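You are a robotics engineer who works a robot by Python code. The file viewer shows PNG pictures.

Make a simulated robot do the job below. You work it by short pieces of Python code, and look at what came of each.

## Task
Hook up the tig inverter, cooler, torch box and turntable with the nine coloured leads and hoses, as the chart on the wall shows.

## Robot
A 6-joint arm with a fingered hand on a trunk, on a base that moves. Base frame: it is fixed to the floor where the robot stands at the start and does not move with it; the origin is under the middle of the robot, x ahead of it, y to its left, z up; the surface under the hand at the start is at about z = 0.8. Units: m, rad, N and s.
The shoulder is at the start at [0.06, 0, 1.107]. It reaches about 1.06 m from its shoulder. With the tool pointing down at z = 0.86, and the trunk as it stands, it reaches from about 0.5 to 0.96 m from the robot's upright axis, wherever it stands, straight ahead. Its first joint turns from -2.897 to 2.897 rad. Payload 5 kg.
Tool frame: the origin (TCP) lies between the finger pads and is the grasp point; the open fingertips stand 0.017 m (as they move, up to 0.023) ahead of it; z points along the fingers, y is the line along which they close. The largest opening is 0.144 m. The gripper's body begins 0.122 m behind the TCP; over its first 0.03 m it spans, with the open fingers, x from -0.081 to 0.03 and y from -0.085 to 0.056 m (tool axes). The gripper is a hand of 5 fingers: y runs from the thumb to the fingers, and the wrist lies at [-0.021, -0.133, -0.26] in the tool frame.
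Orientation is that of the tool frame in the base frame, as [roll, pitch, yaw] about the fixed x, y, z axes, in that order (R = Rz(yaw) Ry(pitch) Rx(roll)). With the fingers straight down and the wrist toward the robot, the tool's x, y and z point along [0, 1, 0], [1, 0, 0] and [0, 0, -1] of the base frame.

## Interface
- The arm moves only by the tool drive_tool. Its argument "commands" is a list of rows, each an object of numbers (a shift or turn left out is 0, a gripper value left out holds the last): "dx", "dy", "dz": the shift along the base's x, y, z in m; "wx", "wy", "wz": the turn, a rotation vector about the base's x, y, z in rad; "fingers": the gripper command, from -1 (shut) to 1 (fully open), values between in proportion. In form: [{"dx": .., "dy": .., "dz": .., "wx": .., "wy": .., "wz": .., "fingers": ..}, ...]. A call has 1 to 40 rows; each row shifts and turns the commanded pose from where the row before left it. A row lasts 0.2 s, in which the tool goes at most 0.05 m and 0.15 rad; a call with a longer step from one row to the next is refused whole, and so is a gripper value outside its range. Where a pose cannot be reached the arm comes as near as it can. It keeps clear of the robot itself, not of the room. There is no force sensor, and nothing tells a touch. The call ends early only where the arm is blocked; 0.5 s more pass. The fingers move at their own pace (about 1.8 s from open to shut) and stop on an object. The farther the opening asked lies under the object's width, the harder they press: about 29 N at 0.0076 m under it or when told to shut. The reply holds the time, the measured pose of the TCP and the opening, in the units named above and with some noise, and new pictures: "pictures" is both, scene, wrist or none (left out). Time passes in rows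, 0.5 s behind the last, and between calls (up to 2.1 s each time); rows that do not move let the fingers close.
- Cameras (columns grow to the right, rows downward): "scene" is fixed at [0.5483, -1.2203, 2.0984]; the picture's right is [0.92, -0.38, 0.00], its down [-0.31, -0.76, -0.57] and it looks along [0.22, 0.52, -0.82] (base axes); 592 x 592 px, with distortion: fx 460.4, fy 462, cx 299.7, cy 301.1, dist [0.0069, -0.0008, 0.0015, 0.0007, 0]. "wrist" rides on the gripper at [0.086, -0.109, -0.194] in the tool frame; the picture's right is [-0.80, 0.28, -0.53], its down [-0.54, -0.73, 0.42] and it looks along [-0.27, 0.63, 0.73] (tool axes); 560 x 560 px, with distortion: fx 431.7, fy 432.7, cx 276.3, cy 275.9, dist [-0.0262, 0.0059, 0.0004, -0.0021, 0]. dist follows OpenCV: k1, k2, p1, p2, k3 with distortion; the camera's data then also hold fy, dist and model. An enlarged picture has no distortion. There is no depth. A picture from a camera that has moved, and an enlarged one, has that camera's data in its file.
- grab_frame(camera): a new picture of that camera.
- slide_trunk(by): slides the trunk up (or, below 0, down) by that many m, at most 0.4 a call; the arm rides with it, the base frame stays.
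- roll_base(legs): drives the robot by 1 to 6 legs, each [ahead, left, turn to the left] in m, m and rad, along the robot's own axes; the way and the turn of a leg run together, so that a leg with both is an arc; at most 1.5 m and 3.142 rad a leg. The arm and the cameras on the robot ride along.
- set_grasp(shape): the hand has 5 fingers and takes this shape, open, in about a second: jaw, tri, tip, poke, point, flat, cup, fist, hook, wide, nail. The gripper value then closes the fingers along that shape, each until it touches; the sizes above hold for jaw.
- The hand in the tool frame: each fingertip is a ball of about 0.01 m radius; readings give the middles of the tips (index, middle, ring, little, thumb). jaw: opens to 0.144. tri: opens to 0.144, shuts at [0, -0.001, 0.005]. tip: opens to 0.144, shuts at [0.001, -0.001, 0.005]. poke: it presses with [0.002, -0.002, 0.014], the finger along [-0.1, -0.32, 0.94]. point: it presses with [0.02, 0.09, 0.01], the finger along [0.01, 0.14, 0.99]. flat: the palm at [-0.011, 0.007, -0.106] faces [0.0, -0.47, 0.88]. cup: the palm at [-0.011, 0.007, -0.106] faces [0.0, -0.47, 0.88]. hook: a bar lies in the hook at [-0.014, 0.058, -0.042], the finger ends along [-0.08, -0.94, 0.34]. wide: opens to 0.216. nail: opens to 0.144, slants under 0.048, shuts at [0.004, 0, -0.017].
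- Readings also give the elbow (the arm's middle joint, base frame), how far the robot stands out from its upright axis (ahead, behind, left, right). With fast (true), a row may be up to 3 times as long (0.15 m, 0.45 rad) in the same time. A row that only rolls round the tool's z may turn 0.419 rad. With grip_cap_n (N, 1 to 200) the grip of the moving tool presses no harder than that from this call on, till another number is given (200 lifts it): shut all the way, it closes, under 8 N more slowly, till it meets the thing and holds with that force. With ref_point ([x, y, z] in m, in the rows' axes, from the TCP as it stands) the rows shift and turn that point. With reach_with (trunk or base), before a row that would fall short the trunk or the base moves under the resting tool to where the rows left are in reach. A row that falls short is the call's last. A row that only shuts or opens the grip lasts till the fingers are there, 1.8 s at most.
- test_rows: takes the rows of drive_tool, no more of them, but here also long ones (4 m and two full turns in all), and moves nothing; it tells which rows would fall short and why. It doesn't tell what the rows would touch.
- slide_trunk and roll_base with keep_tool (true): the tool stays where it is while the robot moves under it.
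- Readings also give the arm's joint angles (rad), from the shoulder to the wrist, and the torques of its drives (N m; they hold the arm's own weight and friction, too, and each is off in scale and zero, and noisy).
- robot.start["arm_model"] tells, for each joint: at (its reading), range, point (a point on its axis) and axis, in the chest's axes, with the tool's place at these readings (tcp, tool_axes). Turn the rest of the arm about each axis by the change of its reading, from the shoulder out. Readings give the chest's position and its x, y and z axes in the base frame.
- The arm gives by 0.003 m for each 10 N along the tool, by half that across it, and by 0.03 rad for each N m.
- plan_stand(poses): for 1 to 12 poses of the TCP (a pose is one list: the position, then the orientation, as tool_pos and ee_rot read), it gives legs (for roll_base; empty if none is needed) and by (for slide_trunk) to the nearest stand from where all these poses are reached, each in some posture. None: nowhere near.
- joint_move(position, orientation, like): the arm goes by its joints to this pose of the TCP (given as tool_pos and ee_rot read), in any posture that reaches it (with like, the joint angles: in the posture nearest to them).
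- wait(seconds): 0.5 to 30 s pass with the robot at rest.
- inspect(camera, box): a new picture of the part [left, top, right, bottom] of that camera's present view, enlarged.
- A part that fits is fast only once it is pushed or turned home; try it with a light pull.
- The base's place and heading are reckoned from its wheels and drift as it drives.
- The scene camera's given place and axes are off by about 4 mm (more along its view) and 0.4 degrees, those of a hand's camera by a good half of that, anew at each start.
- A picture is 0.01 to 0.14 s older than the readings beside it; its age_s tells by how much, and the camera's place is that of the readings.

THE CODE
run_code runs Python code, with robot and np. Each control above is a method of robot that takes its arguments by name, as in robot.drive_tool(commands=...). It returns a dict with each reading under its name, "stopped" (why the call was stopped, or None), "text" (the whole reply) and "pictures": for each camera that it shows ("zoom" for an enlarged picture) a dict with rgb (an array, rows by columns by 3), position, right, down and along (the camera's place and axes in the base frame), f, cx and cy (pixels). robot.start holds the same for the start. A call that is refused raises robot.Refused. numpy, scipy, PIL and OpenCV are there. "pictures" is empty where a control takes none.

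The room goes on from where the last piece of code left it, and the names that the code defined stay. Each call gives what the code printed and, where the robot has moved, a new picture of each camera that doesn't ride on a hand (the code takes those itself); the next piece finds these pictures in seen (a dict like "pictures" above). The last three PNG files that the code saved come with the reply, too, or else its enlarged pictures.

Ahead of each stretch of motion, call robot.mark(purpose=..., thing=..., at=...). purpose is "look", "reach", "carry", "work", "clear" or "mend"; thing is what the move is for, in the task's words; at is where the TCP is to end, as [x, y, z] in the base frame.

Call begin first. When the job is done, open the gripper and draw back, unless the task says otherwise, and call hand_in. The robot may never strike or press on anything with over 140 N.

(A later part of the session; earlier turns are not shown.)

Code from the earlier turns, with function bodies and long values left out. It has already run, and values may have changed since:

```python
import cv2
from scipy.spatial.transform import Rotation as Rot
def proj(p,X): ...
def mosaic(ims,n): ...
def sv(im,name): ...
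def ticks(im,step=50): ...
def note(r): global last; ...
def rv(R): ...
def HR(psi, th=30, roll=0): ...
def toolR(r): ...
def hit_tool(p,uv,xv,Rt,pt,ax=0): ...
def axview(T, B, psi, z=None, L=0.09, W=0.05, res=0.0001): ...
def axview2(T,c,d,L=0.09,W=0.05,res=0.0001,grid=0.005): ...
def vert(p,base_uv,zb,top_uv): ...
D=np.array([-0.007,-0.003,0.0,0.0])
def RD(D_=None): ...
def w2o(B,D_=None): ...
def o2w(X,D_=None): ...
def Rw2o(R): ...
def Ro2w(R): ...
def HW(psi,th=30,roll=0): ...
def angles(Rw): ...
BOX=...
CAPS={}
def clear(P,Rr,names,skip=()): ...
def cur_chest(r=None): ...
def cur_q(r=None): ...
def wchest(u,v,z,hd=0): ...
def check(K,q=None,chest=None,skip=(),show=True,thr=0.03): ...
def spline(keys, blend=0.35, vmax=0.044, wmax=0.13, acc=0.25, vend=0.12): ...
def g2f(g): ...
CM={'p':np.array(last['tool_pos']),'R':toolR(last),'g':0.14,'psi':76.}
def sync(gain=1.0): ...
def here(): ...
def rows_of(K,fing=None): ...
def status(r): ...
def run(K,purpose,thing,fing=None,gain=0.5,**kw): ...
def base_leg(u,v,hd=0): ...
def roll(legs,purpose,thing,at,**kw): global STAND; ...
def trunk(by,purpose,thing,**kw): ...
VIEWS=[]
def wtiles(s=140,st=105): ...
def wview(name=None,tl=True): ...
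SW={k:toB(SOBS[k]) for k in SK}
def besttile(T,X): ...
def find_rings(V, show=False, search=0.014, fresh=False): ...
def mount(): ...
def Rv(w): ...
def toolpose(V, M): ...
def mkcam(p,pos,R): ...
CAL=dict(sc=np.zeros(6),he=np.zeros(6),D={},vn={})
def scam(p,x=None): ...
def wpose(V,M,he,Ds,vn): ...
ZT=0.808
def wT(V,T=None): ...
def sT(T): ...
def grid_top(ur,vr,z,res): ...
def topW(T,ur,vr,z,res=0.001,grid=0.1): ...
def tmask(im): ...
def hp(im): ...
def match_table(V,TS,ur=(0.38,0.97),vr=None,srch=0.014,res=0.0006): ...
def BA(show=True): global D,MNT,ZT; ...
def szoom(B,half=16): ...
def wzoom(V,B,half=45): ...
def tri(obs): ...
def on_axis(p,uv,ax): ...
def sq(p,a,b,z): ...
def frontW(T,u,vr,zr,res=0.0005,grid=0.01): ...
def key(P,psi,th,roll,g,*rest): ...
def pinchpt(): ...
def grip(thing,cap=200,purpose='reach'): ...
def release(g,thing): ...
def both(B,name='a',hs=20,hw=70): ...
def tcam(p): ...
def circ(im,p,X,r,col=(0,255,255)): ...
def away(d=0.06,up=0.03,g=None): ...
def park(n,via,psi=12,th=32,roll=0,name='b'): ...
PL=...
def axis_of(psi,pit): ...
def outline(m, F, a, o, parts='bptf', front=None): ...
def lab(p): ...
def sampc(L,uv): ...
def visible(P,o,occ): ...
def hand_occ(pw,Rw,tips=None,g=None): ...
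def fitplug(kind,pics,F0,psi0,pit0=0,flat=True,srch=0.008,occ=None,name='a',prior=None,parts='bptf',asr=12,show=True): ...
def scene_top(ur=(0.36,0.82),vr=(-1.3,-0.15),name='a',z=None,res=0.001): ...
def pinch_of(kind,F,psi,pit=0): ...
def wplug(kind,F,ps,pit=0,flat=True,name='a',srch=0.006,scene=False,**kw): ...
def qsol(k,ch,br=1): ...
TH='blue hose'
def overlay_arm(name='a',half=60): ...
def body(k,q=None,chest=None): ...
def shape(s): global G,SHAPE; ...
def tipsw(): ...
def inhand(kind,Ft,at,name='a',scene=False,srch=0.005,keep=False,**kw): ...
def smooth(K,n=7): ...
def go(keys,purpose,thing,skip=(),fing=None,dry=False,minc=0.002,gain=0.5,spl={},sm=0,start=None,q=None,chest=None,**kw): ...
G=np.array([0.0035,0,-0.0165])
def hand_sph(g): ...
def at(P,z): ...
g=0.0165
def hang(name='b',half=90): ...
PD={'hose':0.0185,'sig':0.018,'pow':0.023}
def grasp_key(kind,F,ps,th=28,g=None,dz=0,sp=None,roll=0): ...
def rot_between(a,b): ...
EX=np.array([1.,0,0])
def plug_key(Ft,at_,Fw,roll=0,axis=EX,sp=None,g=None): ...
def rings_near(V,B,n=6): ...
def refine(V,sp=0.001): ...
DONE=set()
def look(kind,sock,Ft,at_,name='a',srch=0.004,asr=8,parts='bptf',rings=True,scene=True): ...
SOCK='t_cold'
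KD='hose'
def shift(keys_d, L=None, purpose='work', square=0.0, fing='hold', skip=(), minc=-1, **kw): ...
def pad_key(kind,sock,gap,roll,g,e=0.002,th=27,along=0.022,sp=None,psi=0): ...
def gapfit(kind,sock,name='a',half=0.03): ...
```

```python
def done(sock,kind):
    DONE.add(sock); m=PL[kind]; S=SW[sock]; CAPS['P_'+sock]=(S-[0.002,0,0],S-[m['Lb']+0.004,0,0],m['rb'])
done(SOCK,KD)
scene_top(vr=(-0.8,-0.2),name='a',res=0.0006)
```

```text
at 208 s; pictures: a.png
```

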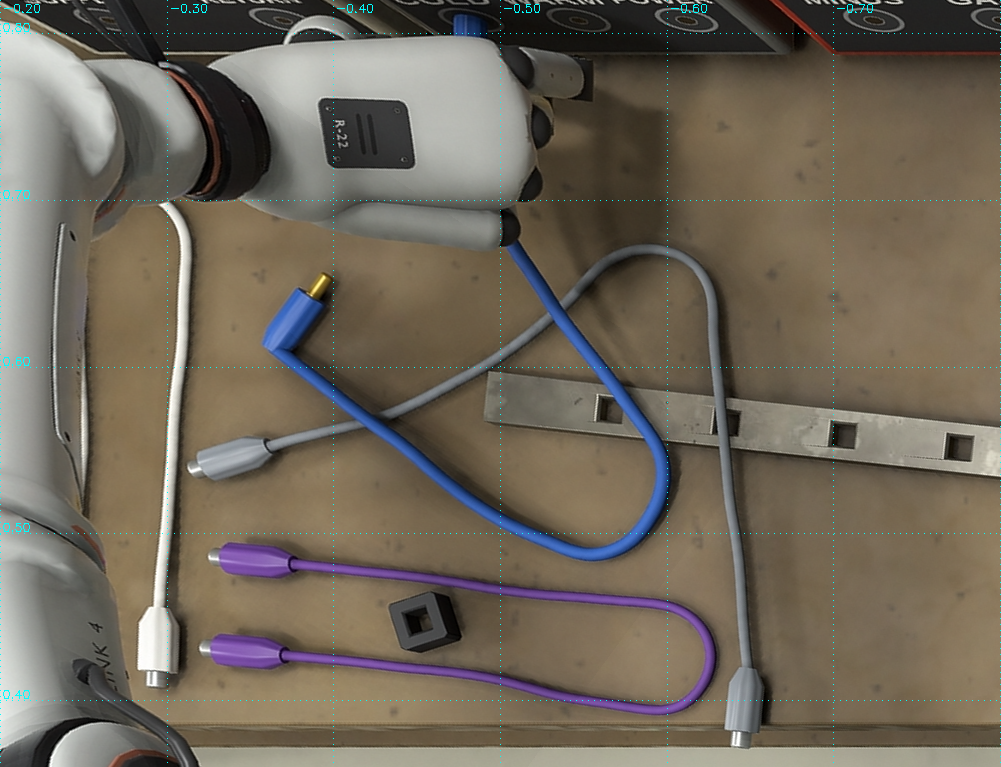

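```python
F,ps,_=fitplug('hose',[szoom([0.635,-0.383,ZT+0.008],14)],[0.642,-0.388,ZT+0.00825],-33,name='b')
def hd(a): return axis_of(np.radians(a),0)
def letgo(kind,up=0.045,back=0.02,g=None):
    # first rows of a retreat from a plugged socket
    k=np.array(here()); k[:3]=o2w(last['tool_pos']); g=g or 2*PL[kind]['rb']+0.012; k[6]=g
    n=Rot.from_euler('x',k[5],degrees=True).as_matrix()@[0,0,1]; k2=k.copy(); k2[:3]+=up*n-[back,0,0]
    return k,k2
def retreat_and(keys,kind,purpose='reach',thing=None,dry=False,skip=(),up=0.045,back=0.02,g=None,**kw):
    k,k2=letgo(kind,up,back,g); K=spline([list(k),list(k2)+[0.025]]+keys,**kw); K0=np.array([here(),k,k,k])
    Q,E,b=check(K,skip=tuple(skip)+('P_'+SOCK,)); go.Q=Q
    if dry: return K
    if E.max()>0.001 or min(x[0] for x in b.values())<0.001: raise RuntimeError('check failed')
    run(K0,'clear',TH,gain=0.5); return go([list(k2)+[0.025]]+keys,purpose,thing or TH,skip=tuple(skip)+('P_'+SOCK,),spl=kw,minc=0.0)
Rp=F-0.040*hd(ps); PSI=28; gq=0.029; h=gq/2+0.0105
def ikey(ang,rho,z,sp): return key(at(Rp+rho*hd(ang)+h*hd(PSI+90),z),PSI,26,0,gq,sp)
a0=ps-38; print(Rp,a0)
keys=[ikey(a0,0.035,0.06,0.035),ikey(a0,0.035,0.018,0.012)+[0.15],ikey(a0+25,0.034,0.018,0.008),ikey(a0+50,0.033,0.018,0.008),ikey(PSI-29,0.031,0.0175,0.008)]
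retreat_and(keys,KD,skip=['bench']); tipsw()
o=wplug('hose',Rp+0.04*hd(PSI-5),PSI-5,name='a',srch=0.012,asr=24); VIEWS.pop()
```

```text
plug face [ 0.6416 -0.3889  0.8082] psi -36.3 pitch -0.0 n [63] inl 1.00 sd mm [0.09 0.16 0.2 ] [0.2 0.2]
[ 0.6094 -0.3653  0.8082] -74.27135741015934
rows 18 ikerr 0.0000@0 dqmax 0.07 qmin [-0.88  0.25  1.64 -1.29  1.14  2.17] qmax [-0.42  0.42  1.97 -0.92  1.21  2.41] qend [-0.88  0.42  1.84 -1.28  1.19  2.37]
   near: tbox 0.013(ttip@0), cooler 0.017(tIP@0), pk2 0.020(cam@18)
t 208.6 stopped None tcp [ 0.7655 -0.512   0.8467] ang [-0.1 27.  18.1] gap 0.0271 q [-0.43  0.42  1.63 -0.92  1.14  2.23] tq [ -0.19 -25.85 -15.89  -1.82  -0.58  -0.05] chest [ 0.057 -0.686  0.947]
   err mm [-0.2  0.4  0.1] deg [ 0.08  0.   -0.03]
rows 18 ikerr 0.0000@7 dqmax 0.07 qmin [-0.87  0.25  1.63 -1.29  1.14  2.17] qmax [-0.42  0.42  1.97 -0.92  1.21  2.41] qend [-0.87  0.42  1.84 -1.28  1.19  2.37]
   near: tbox 0.013(ttip@0), cooler 0.017(tIP@0), pk2 0.020(cam@18)
t 212.7 stopped None tcp [ 0.6323 -0.3419  0.8012] ang [28.2 26.   0. ] gap 0.0303 q [-0.87  0.41  1.84 -1.28  1.18  2.37] tq [  0.22 -24.62 -13.38  -2.21   0.14  -0.02] chest [ 0.057 -0.686  0.947]
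   err mm [ 0.1 -0.1  0.2] deg [0.03 0.   0.23]
   tips world [array([ 0.6406, -0.3667,  0.8173]), array([ 0.6156, -0.3213,  0.8187])] [0.0031, 0.0257, -0.0164] [0.0033, -0.0261, -0.0179]
plug face [ 0.6456 -0.3449  0.8082] psi 30.0 pitch -0.0 n [55] inl 1.00 sd mm [0.08 0.09 0.19] [0.1 0.2]
   in tool: face [ 0.0122  0.0088 -0.0018] axis [ 0.898 -0.033  0.438] pinch pt [-0.0039  0.0092  0.0086] along 0.014 tool [ 0.6325 -0.342   0.8013]
at 213 s; pictures: scene, b.png, a.png
```

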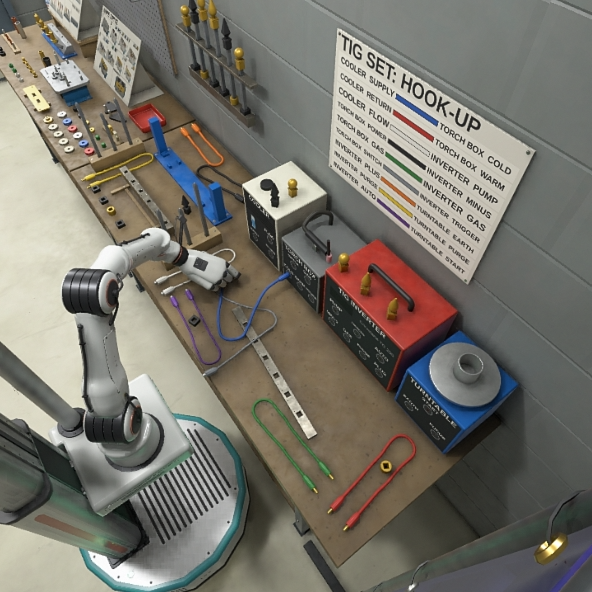

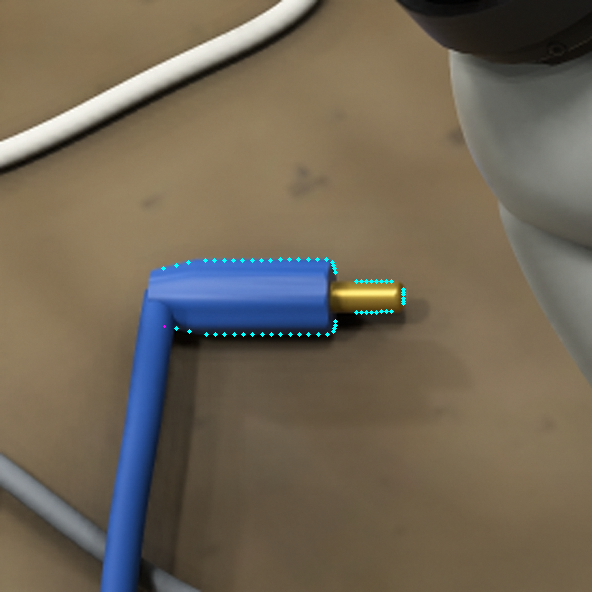

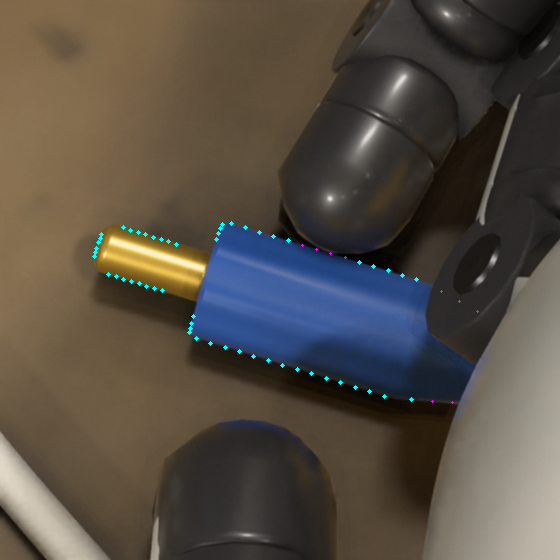

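```python
def grab(kind,F,ps,th=26,cap=26,name='b',move=True,dz=0,roll=0):
    if move: go([grasp_key(kind,F,ps,th=th,sp=0.008,dz=dz,roll=roll)],'reach',TH,skip=['bench'],gain=0.3)
    grip(TH,cap=cap); tipsw(); CM['g']=2*PL[kind]['rb']
    pw=o2w(last['tool_pos']); Rw=Ro2w(toolR(last)); Ft=Rw.T@(np.array(F)-pw); at_=Rw.T@hd(ps); tips=np.array(last['fingertips'])
    Ft[1]=(tips[0][1]+tips[4][1])/2+at_[1]*0.018
    o=inhand(kind,Ft,at_,name=name,asr=8); return o[3],o[4]
def presock(kind,sock,Ft,at_,via,roll,name='a',skip=(),stand=0.012,spl={},sp=0.02,**kw):
    m=PL[kind]; print('  seat pose:',end=' '); check([np.array(plug_key(Ft,at_,SW[sock]-[0.005,0,0],roll)[:7])],q=qsol(np.array(plug_key(Ft,at_,SW[sock],roll)[:7]),cur_chest()))
    go(via+[plug_key(Ft,at_,SW[sock]-[m['Lp']+stand,0,0],roll,sp=sp)],'carry',TH,fing='hold',skip=['bench']+list(skip),spl=spl); tipsw()
    return look(kind,sock,Ft,at_,asr=12,name=name,**kw)
SOCK='c_supply'; RO=26
Ft,at_=grab(KD,o[0],o[1])
k=here(); k[2]+=0.035; k[0]+=0.025; k[3]-=6; k[5]+=10
L=presock(KD,SOCK,Ft,at_,[k],RO)
```

```text
rows 2 ikerr 0.0000@0 dqmax 0.03 qmin [-0.87  0.39  1.84 -1.29  1.13  2.37] qmax [-0.85  0.42  1.88 -1.27  1.19  2.37] qend [-0.85  0.39  1.88 -1.29  1.13  2.37]
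   near: pk2 0.020(cam@0)
t 213.6 stopped None tcp [ 0.6329 -0.3523  0.7992] ang [30.2 26.   0. ] gap 0.0289 q [-0.85  0.39  1.89 -1.29  1.13  2.37] tq [  0.11 -23.62 -13.92  -2.07   0.31  -0.09] chest [ 0.057 -0.686  0.947]
   err mm [-0.2 -0.2 -0.4] deg [0.03 0.   0.14]
t 215.1 stopped None tcp [ 0.6331 -0.3524  0.7993] ang [30.1 25.9 -0. ] gap 0.0077 q [-0.85  0.39  1.88 -1.29  1.13  2.37] tq [ -0.39 -23.98 -13.44  -1.96   0.31  -0.14] chest [ 0.057 -0.686  0.947]
   tips [0.0052, 0.013, -0.015] [0.0025, -0.018, -0.0178]
   tips world [array([ 0.638 , -0.3646,  0.8151]), array([ 0.6193, -0.3396,  0.8164])] [0.0052, 0.013, -0.015] [0.0025, -0.018, -0.0178]
plug face [ 0.6421 -0.3416  0.8087] psi 33.7 pitch -0.4 n [47] inl 1.00 sd mm [0.2  0.21 0.54] [0.4 0.8]
   in tool: face [ 0.016  -0.0042 -0.0023] axis [ 0.895 -0.063  0.441] pinch pt [-0.0034 -0.0031  0.0064] along 0.0177 tool [ 0.6326 -0.3519  0.7996]
  seat pose: rows 0 ikerr 0.0000@0 dqmax 0.00 qmin [-0.66  0.71  1.15 -0.84  1.44  2.25] qmax [-0.66  0.71  1.15 -0.84  1.44  2.25] qend [-0.66  0.71  1.15 -0.84  1.44  2.25]
   near: cooler 0.011(ttip@0), pk3 0.021(wrist@0)
rows 13 ikerr 0.0000@2 dqmax 0.08 qmin [-0.85  0.37  1.24 -1.29  1.12  2.22] qmax [-0.68  0.65  1.88 -0.83  1.4   2.37] qend [-0.68  0.65  1.24 -0.83  1.4   2.3 ]
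   near: pk3 0.025(wrist@13)
t 218.2 stopped None tcp [ 0.7448 -0.3079  0.8496] ang [-4.2 24.5 26.1] gap 0.0046 q [-0.68  0.64  1.25 -0.83  1.4   2.31] tq [ -0.55 -31.39 -15.77  -1.59  -0.66  -0.05] chest [ 0.055 -0.686  0.948]
   err mm [ 1.1  0.7 -0.2] deg [ 0.2  -0.01 -0.16]
   tips world [array([ 0.7431, -0.3251,  0.8594]), array([ 0.7413, -0.2992,  0.8724])] [0.0064, 0.0112, -0.0151] [0.0032, -0.0176, -0.017]
   rings ['c_supply', 'c_return', 'c_flow'] shift [-1.1 -1.3  0.1] res 0.2
plug face [ 0.7569 -0.31    0.8565] psi -1.6 pitch -0.1 n [44, 32] inl 1.00 sd mm [0.05 0.03 0.13] [0.1 0.6]
   tip-socket mm [-12.4  -0.9  -3. ] face gap 28.1 | in tool [ 0.0152 -0.0029  0.0001] [ 0.9   -0.038  0.434] e 9.9 along 17.9 | tool-cmd [-1.2 -0.6 -0. ]
at 218 s; pictures: scene, b.png, a.png
```

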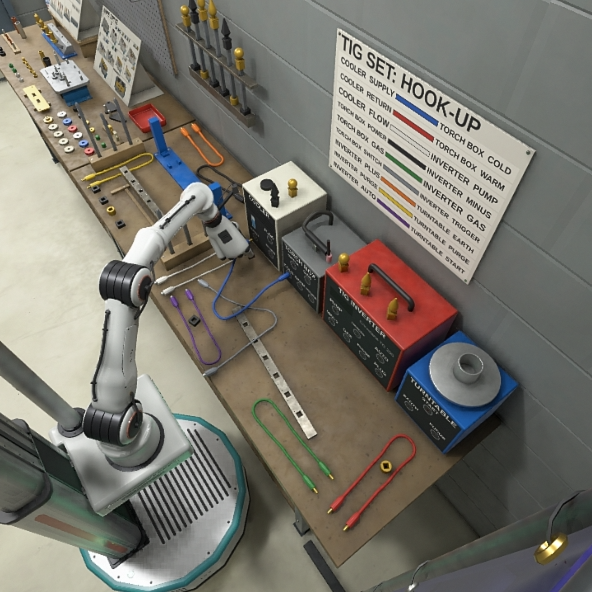

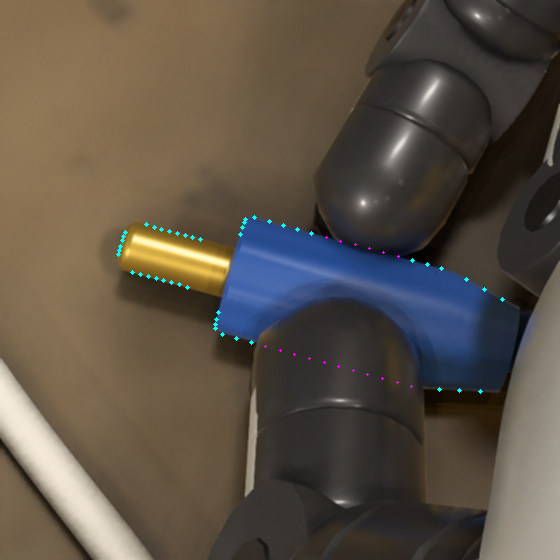

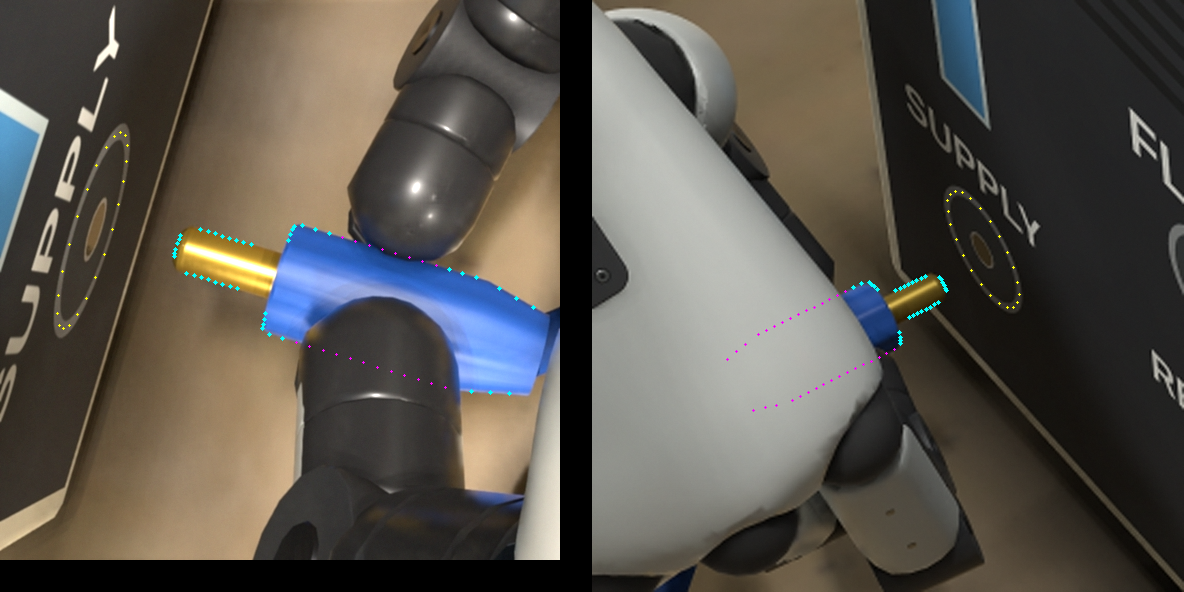

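```python
def stage1(kind,sock,L,gap=0.0055,name='a'):
    m=PL[kind]; e=SW[sock]-L['tip']; d=m['Lp']-gap+0.001
    shift([([e[0]-0.005,e[1],e[2]],0.006),([e[0]+d,e[1],e[2]],0.004)],L,square=1.0); tipsw()
    return look(kind,sock,L['Ft'],L['at'],parts='bf',srch=0.003,asr=4,name=name)
L=stage1(KD,SOCK,L)
```

```text
rows 6 ikerr 0.0000@6 dqmax 0.02 qmin [-0.68  0.65  1.15 -0.83  1.4   2.23] qmax [-0.65  0.7   1.24 -0.83  1.42  2.3 ] qend [-0.65  0.7   1.15 -0.83  1.42  2.23]
   near: cooler 0.010(ttip@6), pk3 0.024(wrist@0)
t 220.1 stopped None tcp [ 0.7677 -0.308   0.8526] ang [-2.2 24.7 25.7] gap 0.005 q [-0.66  0.69  1.16 -0.83  1.42  2.23] tq [  0.76 -32.21 -15.72  -1.93  -0.68   0.03] chest [ 0.055 -0.686  0.948]
   err mm [-0.1  0.2  0. ] deg [-0.38 -0.04  0.19]
   tips world [array([ 0.7643, -0.3258,  0.8618]), array([ 0.7629, -0.2985,  0.874 ])] [0.0042, 0.0122, -0.0158] [0.0017, -0.0176, -0.0161]
plug face [ 0.7825 -0.3072  0.8545] psi -0.4 pitch -8.4 n [15, 8] inl 0.83 sd mm [0.15 0.25 1.08] [0.5 1.3]
   tip-socket mm [13.1  2.2 -7.2] face gap 2.5 | in tool [ 0.0143 -0.0017  0.0053] [0.838 0.035 0.545] e 12.4 along 20.9 | tool-cmd [-0.5  0.4  0.1]
at 220 s; pictures: scene, a.png
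```

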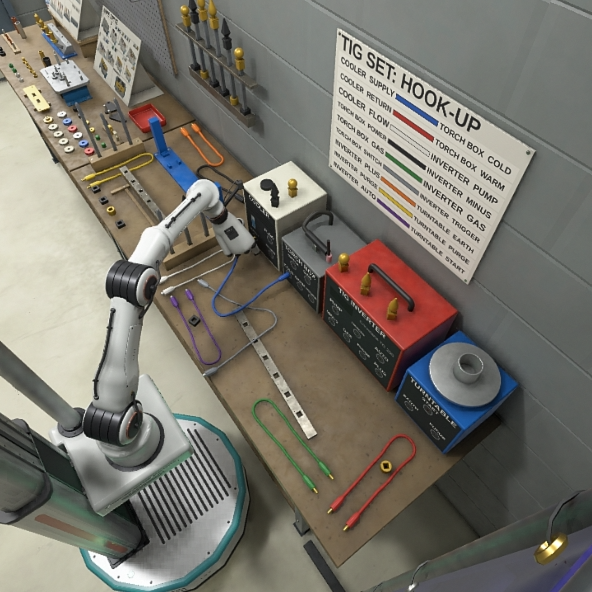

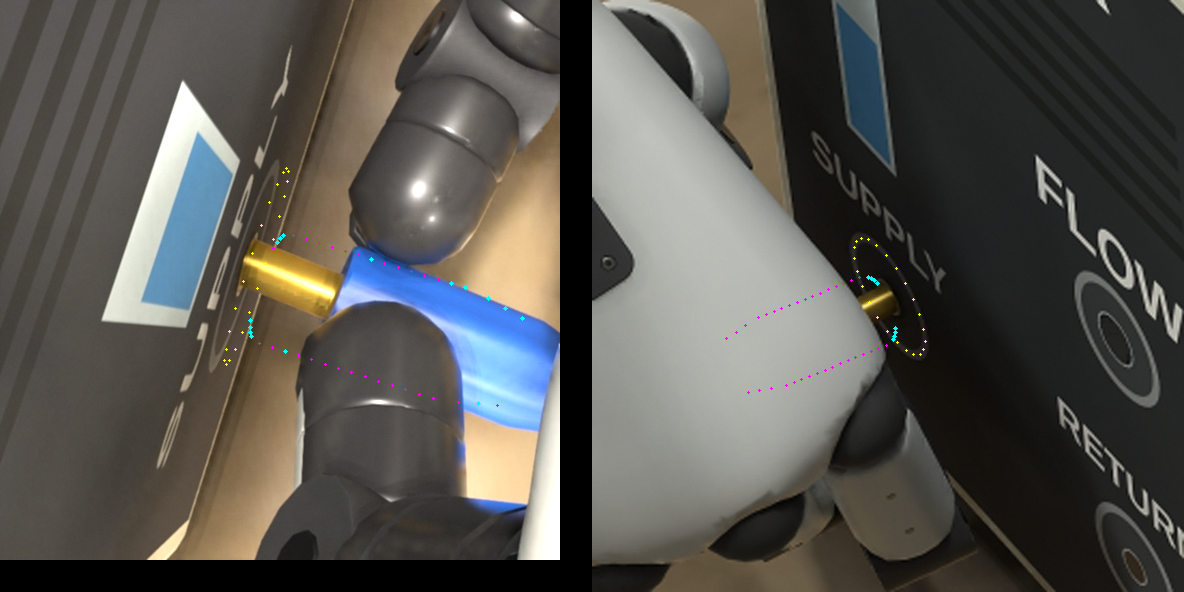

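```python
Ft=np.array([0.0152,-0.0029,0.0001])-0.011*np.array([0.9,-0.04,0.43])
L=look(KD,SOCK,Ft,np.array([0.89,0.03,0.45]),parts='bpf',srch=0.004,asr=8,name='b')
a=robot.inspect(camera='wrist',box=[195,315,285,405])['pictures']['zoom']; b=szoom(SW[SOCK]-[0.005,0,0],7)
sv(mosaic([np.clip(a['rgb']*1.5,0,255).astype(np.uint8),np.clip(b['rgb']*2.0,0,255).astype(np.uint8)],2),'a')
```

```text
plug face [ 0.7721 -0.3073  0.8561] psi -4.8 pitch 6.7 n [32, 8] inl 1.00 sd mm [0.14 0.03 0.38] [0.1 1.7]
   tip-socket mm [ 2.7  0.9 -1.5] face gap 12.9 | in tool [ 0.0065 -0.0013 -0.0013] [ 0.953 -0.01   0.302] e 13.5 along 7.4 | tool-cmd [-1.   1.5 -0.6]
at 220 s; pictures: b.png, a.png
```

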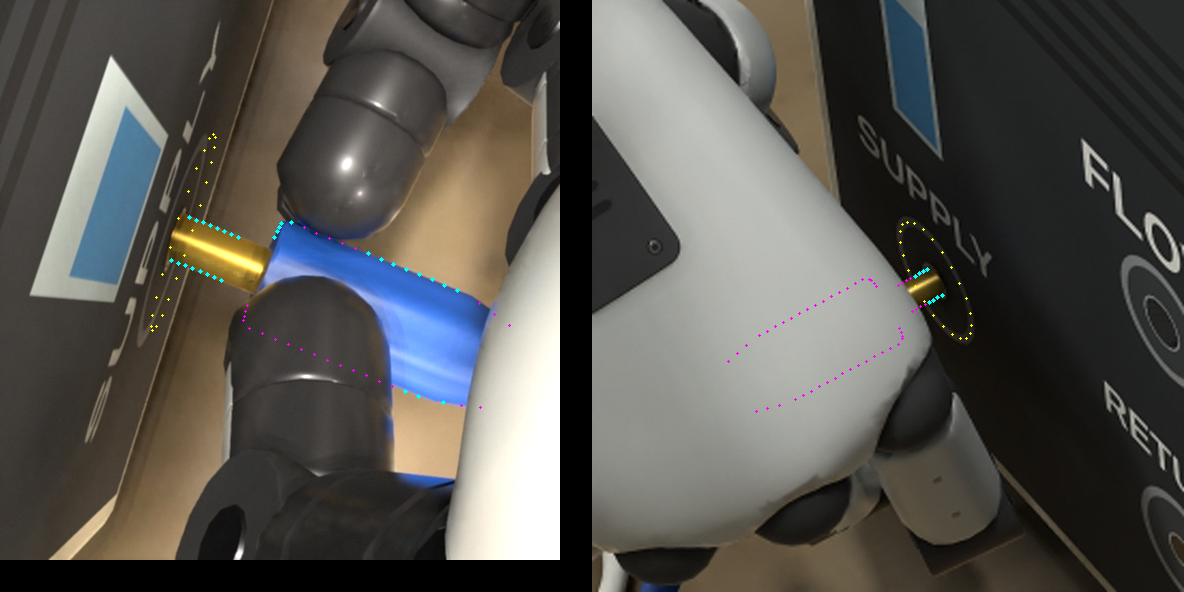

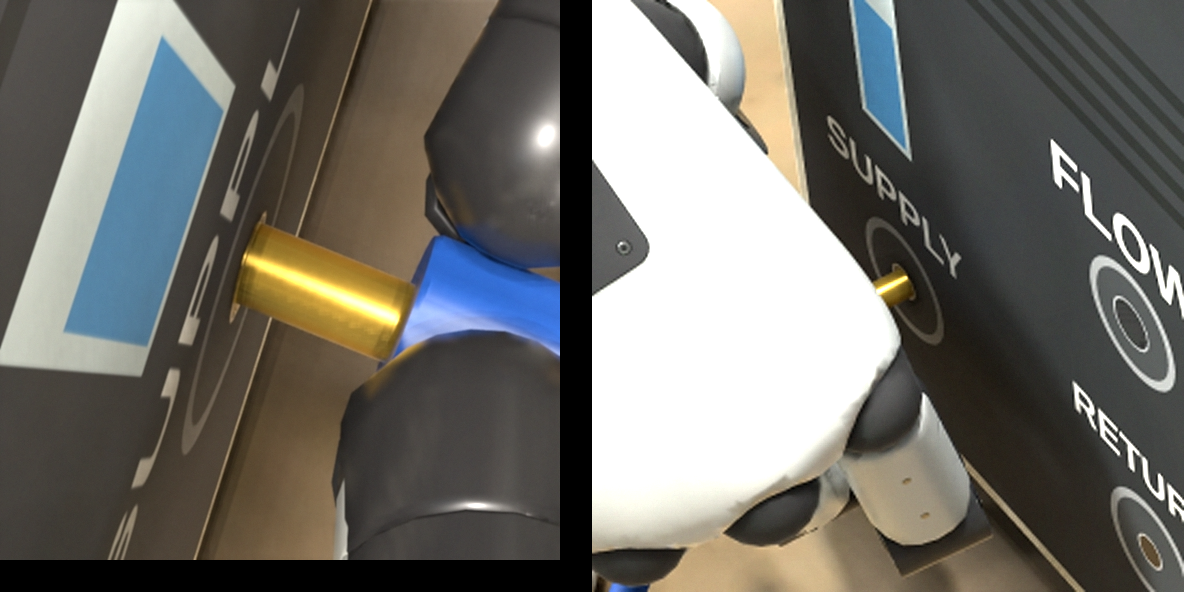

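```python
k=here(); k1=list(k); k1[0]-=0.012
go([k1+[0.006],key([0.715,-0.345,0.845],20,18,10,g,0.02),key([0.70,-0.36,ZT+0.0225],32,16,0,g,0.01)],'mend',TH,fing='hold',skip=['bench'],minc=0); tipsw()
V=wview(tl=False); a=wzoom(V,pinchpt(),90); VIEWS.pop(); sv(a['rgb'],'a')
```

```text
rows 21 ikerr 0.0000@0 dqmax 0.05 qmin [-0.73  0.54  1.15 -1.16  1.24  1.91] qmax [-0.66  0.7   1.57 -0.83  1.42  2.25] qend [-0.73  0.54  1.57 -1.16  1.24  1.93]
   near: cooler 0.010(ttip@0), pk3 0.022(cam@21)
t 224.8 stopped None tcp [ 0.6996 -0.3589  0.8057] ang [32.2 16.2  0.1] gap 0.005 q [-0.73  0.53  1.59 -1.15  1.23  1.93] tq [ -0.05 -28.44 -15.44  -2.28  -0.32  -0.02] chest [ 0.055 -0.686  0.948]
   err mm [-1.4  0.4  0.1] deg [ 0.2  -0.06  0.16]
   tips world [array([ 0.7065, -0.3688,  0.8216]), array([ 0.6895, -0.3446,  0.8228])] [0.005, 0.012, -0.0151] [0.0039, -0.0175, -0.0166]
at 225 s; pictures: scene, a.png
```

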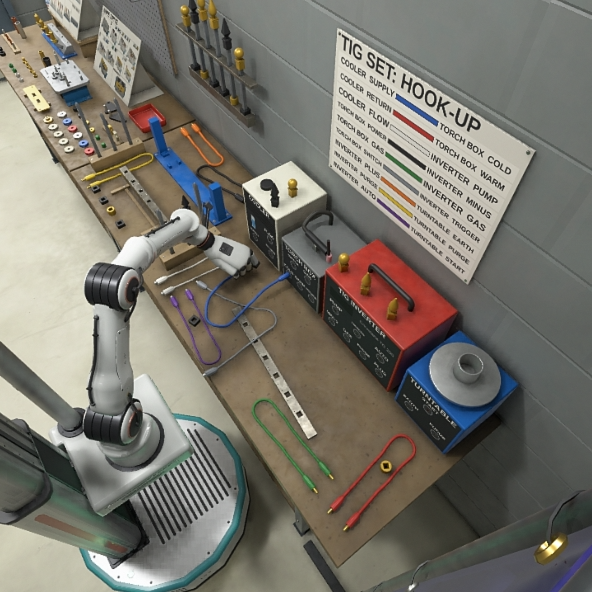

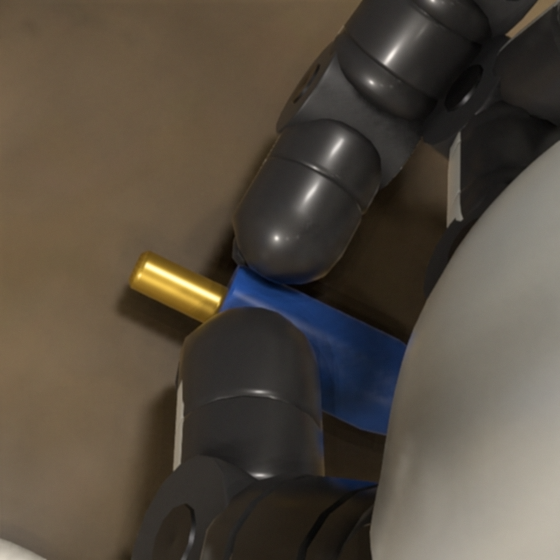

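```python
import inspect as _i
V,a,b=both(pinchpt(),'a',hs=24,hw=110); VIEWS.pop()
T=scene_top(name='b')
sv(ticks(V['w']['rgb']),'c')
```

```text
at 225 s; pictures: a.png, b.png, c.png
```

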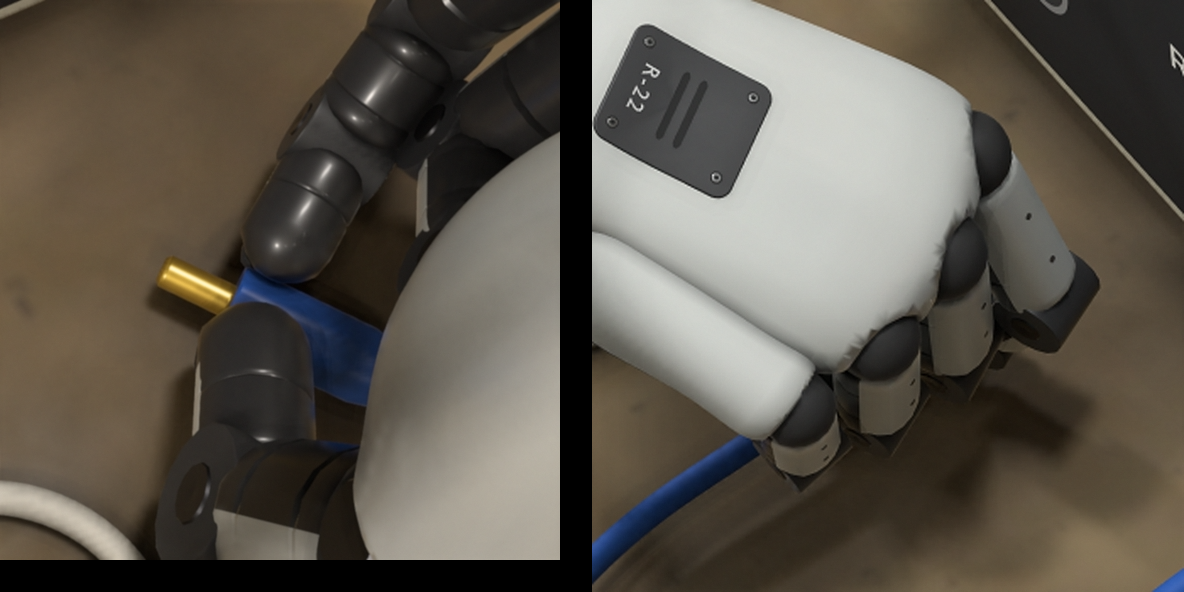

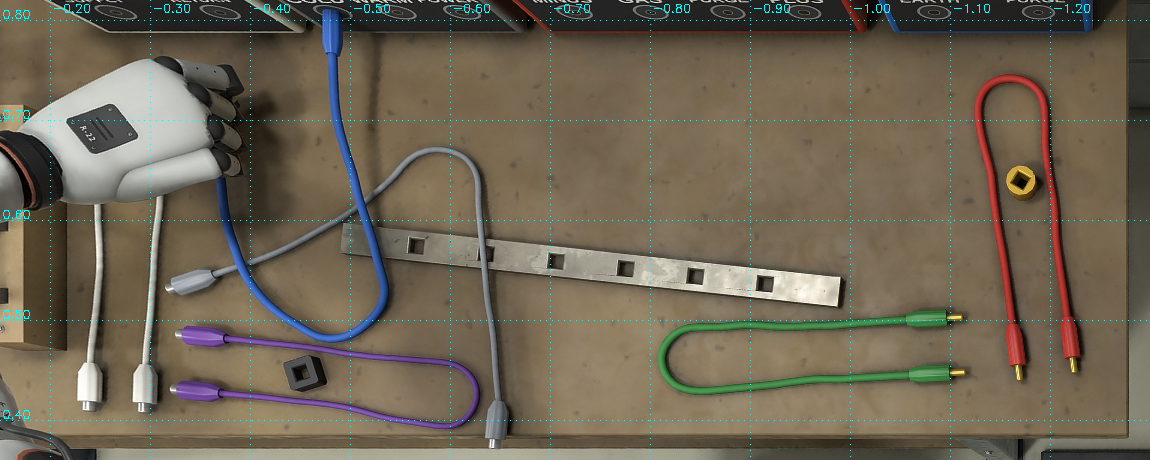

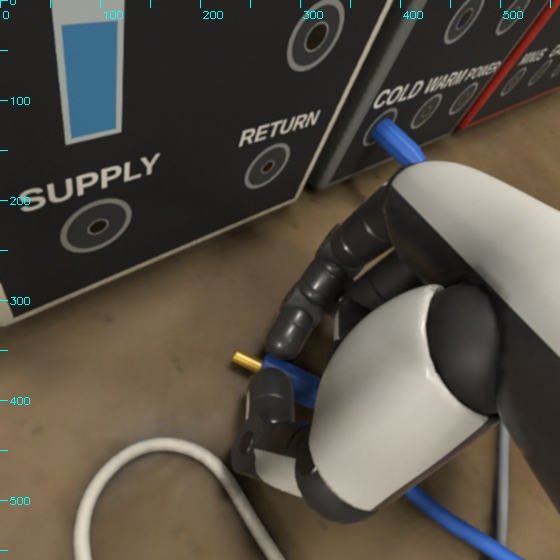

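```python
P=pinchpt(); print(P,here())
o=wplug('hose',np.array([P[0],P[1],ZT+0.010])+0.004*hd(32),32,pit=0,flat=False,name='a',srch=0.008,asr=20); VIEWS.pop()
```

```text
[ 0.6993 -0.3598  0.8225] [np.float64(0.7002885033526621), np.float64(-0.3591503074231107), np.float64(0.8056346711394874), np.float64(32.07851088769165), np.float64(16.078681677071263), np.float64(0.07139425762804495), np.float64(0.0165)]
plug face [ 0.7026 -0.3527  0.8128] psi 30.5 pitch 1.5 n [37] inl 1.00 sd mm [0.4  0.64 1.46] [1.3 2.5]
   in tool: face [ 0.0075 -0.0032 -0.0053] axis [0.967 0.03  0.253] pinch pt [-0.0024 -0.0034  0.0095] along 0.0066 tool [ 0.6994 -0.3585  0.8056]
at 225 s; pictures: a.png
```

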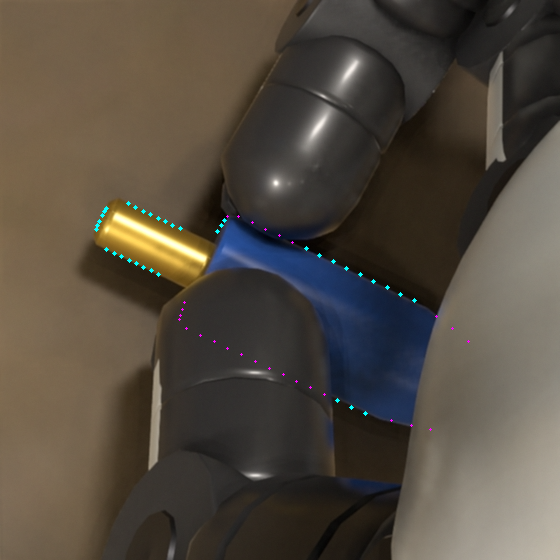

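```python
k=np.array(here()); k1=k.copy(); k1[2]-=0.003; k2=k1.copy(); k2[6]=0.032
run(np.array([k,k1,k1]),'mend',TH,fing='hold',gain=0)
run(np.array([k1,k2,k2,k2]),'mend',TH,gain=0.5)
P=pinchpt()
go([key(P+[-0.002,-0.001,0.02],32,18,0,0.034,0.02),key(P+[-0.012,-0.006,0.045],30,26,0,0.04)],'mend',TH,skip=['bench'])
shape('tip')
o=wplug('hose',[0.7026,-0.354,ZT+0.00825],30,name='a',srch=0.012,asr=30); VIEWS.pop()
sv(ticks(robot.grab_frame(camera='wrist')['pictures']['wrist']['rgb']),'b')
```

```text
t 225.5 stopped None tcp [ 0.7005 -0.3592  0.8031] ang [32.  16.2  0.1] gap 0.0057 q [-0.73  0.54  1.59 -1.15  1.22  1.94] tq [  0.71 -28.1  -14.18  -2.    -0.22  -0.02] chest [ 0.055 -0.686  0.948]
   err mm [ 0.3 -0.   0.5] deg [ 0.1  -0.03 -0.04]
t 227.5 stopped None tcp [ 0.7009 -0.3591  0.8029] ang [32.  16.2  0.1] gap 0.0338 q [-0.73  0.54  1.59 -1.15  1.22  1.94] tq [  0.07 -27.97 -15.13  -2.17  -0.24   0.03] chest [ 0.055 -0.686  0.948]
   err mm [0.6 0.  0.3] deg [ 0.1  -0.03 -0.04]
rows 4 ikerr 0.0000@0 dqmax 0.09 qmin [-0.76  0.4   1.58 -1.24  1.16  1.94] qmax [-0.73  0.55  1.73 -1.15  1.23  2.17] qend [-0.76  0.4   1.73 -1.24  1.16  2.17]
   near: pk3 0.022(cam@0)
t 228.8 stopped None tcp [ 0.6911 -0.3634  0.8486] ang [30.1 25.8 -0.4] gap 0.0401 q [-0.76  0.4   1.74 -1.25  1.16  2.17] tq [ -0.25 -25.11 -15.54  -2.23  -0.17  -0.1 ] chest [ 0.055 -0.686  0.948]
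   err mm [-0.   0.4  0.4] deg [-0.49 -0.03  0.12]
t 229.7 stopped None tcp [ 0.6903 -0.3629  0.8469] ang [30.2 26.  -0.1] gap 0.1306 q [-0.76  0.39  1.74 -1.25  1.15  2.18] tq [ -0.44 -25.38 -15.63  -2.32  -0.21  -0.04] chest [ 0.055 -0.686  0.948]
plug face [ 0.7102 -0.3493  0.808 ] psi 10.0 pitch 0.1 n [64] inl 1.00 sd mm [0.08 0.06 0.19] [0.1 0.2]
   in tool: face [ 0.0039 -0.0013  0.0453] axis [0.844 0.346 0.41 ] pinch pt [-0.0129 -0.0078  0.0331] along 0.0187 tool [ 0.6907 -0.3621  0.847 ]
at 232 s; pictures: scene, a.png, b.png
```

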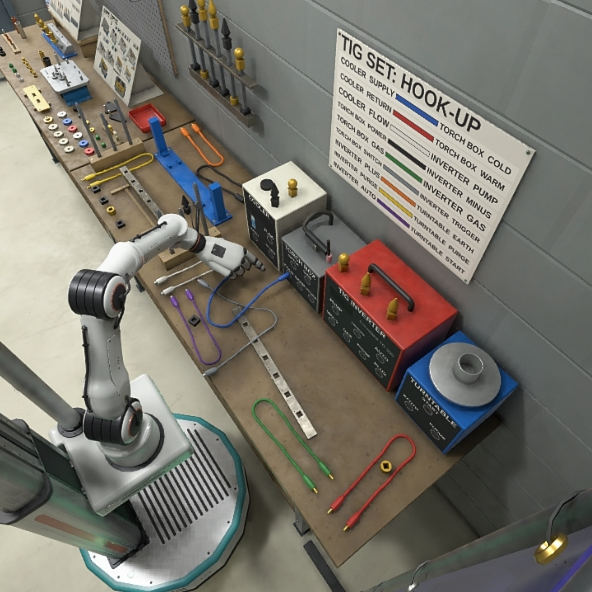

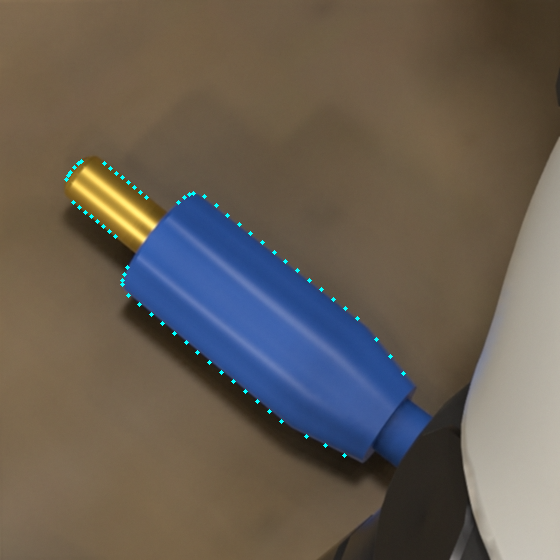

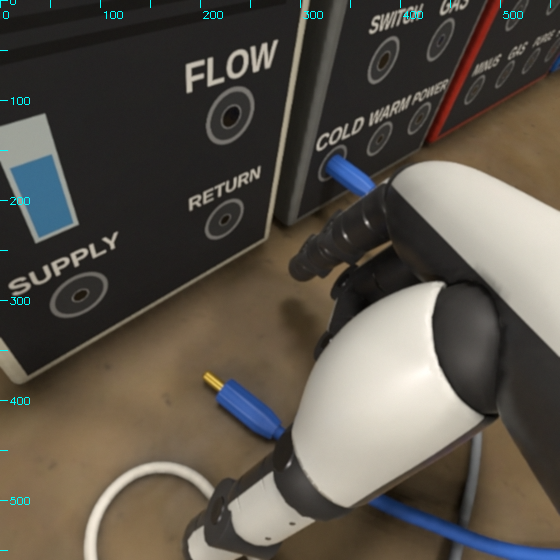

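```python
F=o[0]; ps=o[1]
def padk(kind,F,ps,th=26,along=None,h=0.0126,g=None,roll=-3,sp=None,hps=None):
    along=PD[kind] if along is None else along
    P=np.array(F)-along*hd(ps); P[2]=F[2]-PL[kind]['rb']+h
    return key(P,ps if hps is None else hps,th,roll,g or 2*PL[kind]['rb']+0.011,sp)
for hps in (10,15,20,25):
  for th in (26,):
    k=np.array(padk('hose',F,ps,th=th,hps=hps)[:7]); print(hps,th); check([k],skip=[])
print(BOX); print({k:(np.round(v[0],3),np.round(v[1],3),v[2]) for k,v in CAPS.items()})
```

```text
10 26
rows 0 ikerr 0.0000@0 dqmax 0.00 qmin [-0.83  0.64  1.46 -1.3   1.57  2.25] qmax [-0.83  0.64  1.46 -1.3   1.57  2.25] qend [-0.83  0.64  1.46 -1.3   1.57  2.25]
   near: pk1 -0.022(wrist@0), pk2 -0.007(wrist@0), pk3 0.005(cam@0), bench 0.023(iDIP@0)
15 26
rows 0 ikerr 0.0000@0 dqmax 0.00 qmin [-0.82  0.6   1.53 -1.3   1.47  2.25] qmax [-0.82  0.6   1.53 -1.3   1.47  2.25] qend [-0.82  0.6   1.53 -1.3   1.47  2.25]
   near: pk1 -0.011(wrist@0), pk3 0.008(cam@0), pk2 0.010(wrist@0), bench 0.023(iDIP@0)
20 26
rows 0 ikerr 0.0000@0 dqmax 0.00 qmin [-0.82  0.56  1.6  -1.31  1.37  2.26] qmax [-0.82  0.56  1.6  -1.31  1.37  2.26] qend [-0.82  0.56  1.6  -1.31  1.37  2.26]
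   near: pk1 0.004(wrist@0), pk3 0.013(cam@0), bench 0.023(iDIP@0), pk2 0.027(wrist@0)
25 26
rows 0 ikerr 0.0000@0 dqmax 0.00 qmin [-0.81  0.51  1.67 -1.31  1.27  2.26] qmax [-0.81  0.51  1.67 -1.31  1.27  2.26] qend [-0.81  0.51  1.67 -1.31  1.27  2.26]
   near: pk1 0.020(wrist@0), pk3 0.020(cam@0), bench 0.023(iDIP@0)
{'bench': [0.384, 0.985, -1.28, 2.5, 0.75, np.float64(0.8003685817791814)], 'wall': [0.985, 1.2, -2, 2.5, 0, 2.5], 'cooler': [0.785, 0.985, -0.462, -0.262, 0.8, 1.07], 'cap': [0.825, 0.868, -0.341, -0.297, 1.07, 1.09], 'tbox': [0.785, 0.985, -0.68, -0.48, 0.8, 1.01], 'torch': [0.82, 0.96, -0.66, -0.49, 1.0, 1.11], 'inv': [0.785, 0.985, -1.018, -0.699, 0.8, 1.07], 'handle': [0.877, 0.896, -0.948, -0.77, 1.07, 1.118], 'turn': [0.785, 0.985, -1.245, -1.045, 0.8, 1.04], 'pipe': [0.85, 0.92, -1.19, -1.11, 1.0, 1.1], 'rack': [0.468, 0.699, -0.214, -0.171, 0.8, 0.852], 'pk1': [0.502, 0.518, -0.203, -0.185, 0.8, 1.072], 'pk2': [0.572, 0.588, -0.203, -0.185, 0.8, 1.037], 'pk3': [0.642, 0.658, -0.203, -0.185, 0.8, 1.107], 'rack2': [0.468, 0.699, 0.441, 0.484, 0.8, 0.852], 'pk4': [0.502, 0.518, 0.451, 0.469, 0.8, 1.107], 'pk5': [0.572, 0.588, 0.451, 0.469, 0.8, 1.037], 'pk6': [0.642, 0.658, 0.451, 0.469, 0.8, 1.072], 'post1': [0.735, 0.772, -0.123, -0.08600000000000001, 0.8, 0.974], 'post2': [0.735, 0.772, 0.369, 0.40599999999999997, 0.8, 0.974], 'jig': [0.714, 0.794, -0.133, 0.407, 0.8, 0.824], 'rail': [0.534, 0.569, -0.07300000000000001, 0.347, 0.8, 0.842], 'screen': [-1.5, 0.55, -1.6, -1.4, 0, 2.0], 'wallrack': [0.93, 0.99, -0.15, 0.45, 1.08, 1.45]}
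{'collar': (array([ 0.446, -0.455,  0.8  ]), array([ 0.446, -0.455,  0.806]), 0.021), 'gcollar': (array([ 0.638, -1.171,  0.8  ]), array([ 0.638, -1.171,  0.81 ]), 0.016), 'flat': (array([ 0.582, -0.505,  0.797]), array([ 0.529, -0.975,  0.797]), 0.016), 'P_t_cold': (array([ 0.783, -0.517,  0.859]), array([ 0.752, -0.517,  0.859]), 0.00825)}
at 232 s; pictures: none, as the robot has not moved
```

```python
k=padk('hose',F,ps,th=26,hps=22,along=0.0185,sp=0.008)
ka=list(k); ka[2]+=0.02; ka[7]=0.02
go([ka,k],'mend',TH,skip=['bench'],gain=0.3); tipsw()
def gripped(kind,F,ps,cap,name='b',purpose='reach',asr=12):
    grip(TH,cap=cap,purpose=purpose); tipsw(); CM['g']=2*PL[kind]['rb']
    pw=o2w(last['tool_pos']); Rw=Ro2w(toolR(last)); tips=np.array(last['fingertips']); c=pw+Rw@((tips[0]+tips[4])/2)
    a=hd(ps); al=np.dot(np.array(F)-c,a); F2=c+al*a; F2[2]=F[2]
    o=wplug(kind,F2,ps,name=name,srch=0.004,asr=asr); VIEWS.pop()
    return o[3],o[4]
Ft,at_=gripped('hose',F,16,10)
```

```text
rows 6 ikerr 0.0000@2 dqmax 0.07 qmin [-0.81  0.4   1.62 -1.31  1.16  2.17] qmax [-0.76  0.54  1.73 -1.25  1.35  2.26] qend [-0.81  0.54  1.63 -1.31  1.33  2.26]
   near: pk1 0.010(wrist@5), pk3 0.016(cam@5)
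t 235.7 stopped None tcp [ 0.6872 -0.3511  0.823 ] ang [22.2 26.4 -2.1] gap 0.042 q [-0.81  0.51  1.65 -1.29  1.31  2.26] tq [  2.21 -19.44 -10.22  -1.55  -0.09  -0.35] chest [ 0.056 -0.686  0.947]
   err mm [-2.1  2.2  7. ] deg [ 1.01 -0.06  0.22]
   tips world [array([ 0.7002, -0.374 ,  0.8193]), array([ 0.675 , -0.3129,  0.8181])] [0.001, 0.0259, 0.0057] [0.0013, -0.0402, 0.0045]
t 238.5 stopped None tcp [ 0.6901 -0.3519  0.8206] ang [21.8 26.5 -2.7] gap 0.006 q [-0.81  0.52  1.64 -1.3   1.32  2.27] tq [  1.31 -20.93 -10.63  -1.27   0.42  -0.42] chest [ 0.056 -0.686  0.948]
   tips [0.0051, -0.0055, 0.003] [0.0021, -0.0293, 0.0044]
   tips world [array([ 0.6935, -0.3446,  0.8199]), array([ 0.6828, -0.3234,  0.8162])] [0.0051, -0.0055, 0.003] [0.0021, -0.0293, 0.0044]
plug face [ 0.7051 -0.3293  0.8081] psi 22.0 pitch 0.0 n [36] inl 1.00 sd mm [0.08 0.09 0.2 ] [0.3 0.2]
   in tool: face [ 0.015  -0.0155  0.0207] axis [ 0.895 -0.003  0.445] pinch pt [-0.0037 -0.0154  0.0074] along 0.0198 tool [ 0.6897 -0.3516  0.8206]
at 239 s; pictures: scene, b.png
```

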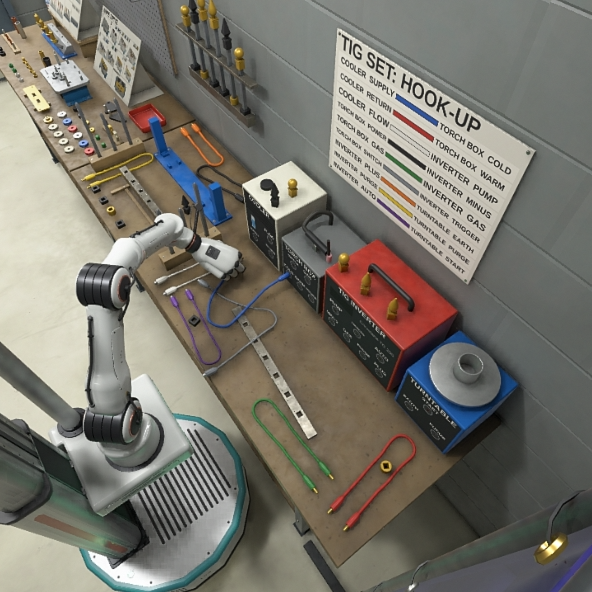

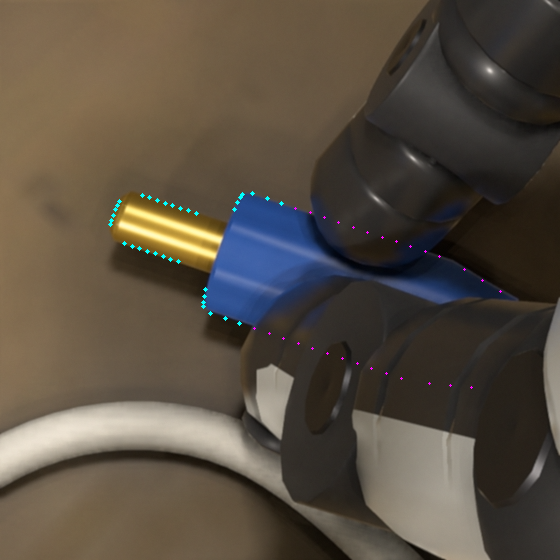

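```python
k=np.array(here()); rt=np.array([np.sin(np.radians(22)),-np.cos(np.radians(22)),0]); print(k)
k1=k.copy(); k1[2]+=0.002; k1[:3]+=0.004*rt; k2=k1.copy(); k2[:3]+=0.022*rt; k2[3]=24
go([list(k1)+[0.006],list(k2)+[0.008]],'mend',TH,fing='hold',skip=['bench'],gain=0.0); tipsw()
k=np.array(here()); k3=k.copy(); k3[6]=0.032; k3[2]+=0.006
run(np.array([k,k3,k3,k3,k3]),'mend',TH,gain=0.9); tipsw()
o=wplug('hose',np.array([0.7051,-0.3293,ZT+0.00825])+0.024*rt,20,name='a',srch=0.012,asr=24); VIEWS.pop()
sv(ticks(robot.grab_frame(camera='wrist')['pictures']['wrist']['rgb']),'b')
```

```text
[ 0.6887 -0.3527  0.8181 22.0592 26.1293 -2.7247  0.0165]
rows 4 ikerr 0.0000@0 dqmax 0.02 qmin [-0.81  0.49  1.64 -1.31  1.25  2.26] qmax [-0.77  0.53  1.7  -1.3   1.33  2.27] qend [-0.77  0.49  1.7  -1.31  1.25  2.27]
   near: pk1 0.011(wrist@0), pk3 0.016(cam@0)
t 239.9 stopped None tcp [ 0.6985 -0.3765  0.8214] ang [24.  26.2 -3. ] gap 0.0096 q [-0.77  0.48  1.7  -1.31  1.25  2.27] tq [  0.83 -23.22 -11.78  -1.44   0.36  -0.32] chest [ 0.056 -0.686  0.948]
   err mm [0.2 0.3 1.3] deg [-0.2  -0.13 -0.04]
   tips world [array([ 0.7024, -0.3728,  0.8197]), array([ 0.6907, -0.3496,  0.817 ])] [0.0038, -0.0019, 0.0037] [0.0021, -0.0279, 0.0043]
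t 241.2 stopped None tcp [ 0.6994 -0.3786  0.8237] ang [24.  25.9 -3.1] gap 0.0363 q [-0.77  0.48  1.7  -1.31  1.26  2.25] tq [ -0.05 -26.65 -14.46  -2.38  -0.01  -0.03] chest [ 0.057 -0.686  0.948]
   err mm [ 1.  -1.8 -2.4] deg [-0.39  0.03 -0.03]
   tips world [array([ 0.7125, -0.3994,  0.8199]), array([ 0.6873, -0.347 ,  0.8183])] [0.001, 0.0241, 0.0062] [0.0001, -0.0341, 0.004]
plug face [ 0.7159 -0.3592  0.8081] psi 16.5 pitch 0.0 n [50] inl 1.00 sd mm [0.08 0.08 0.2 ] [0.2 0.2]
   in tool: face [ 0.0143 -0.0118  0.0233] axis [0.889 0.13  0.44 ] pinch pt [-0.0032 -0.0142  0.0107] along 0.0185 tool [ 0.6993 -0.3786  0.8234]
at 241 s; pictures: scene, a.png, b.png
```

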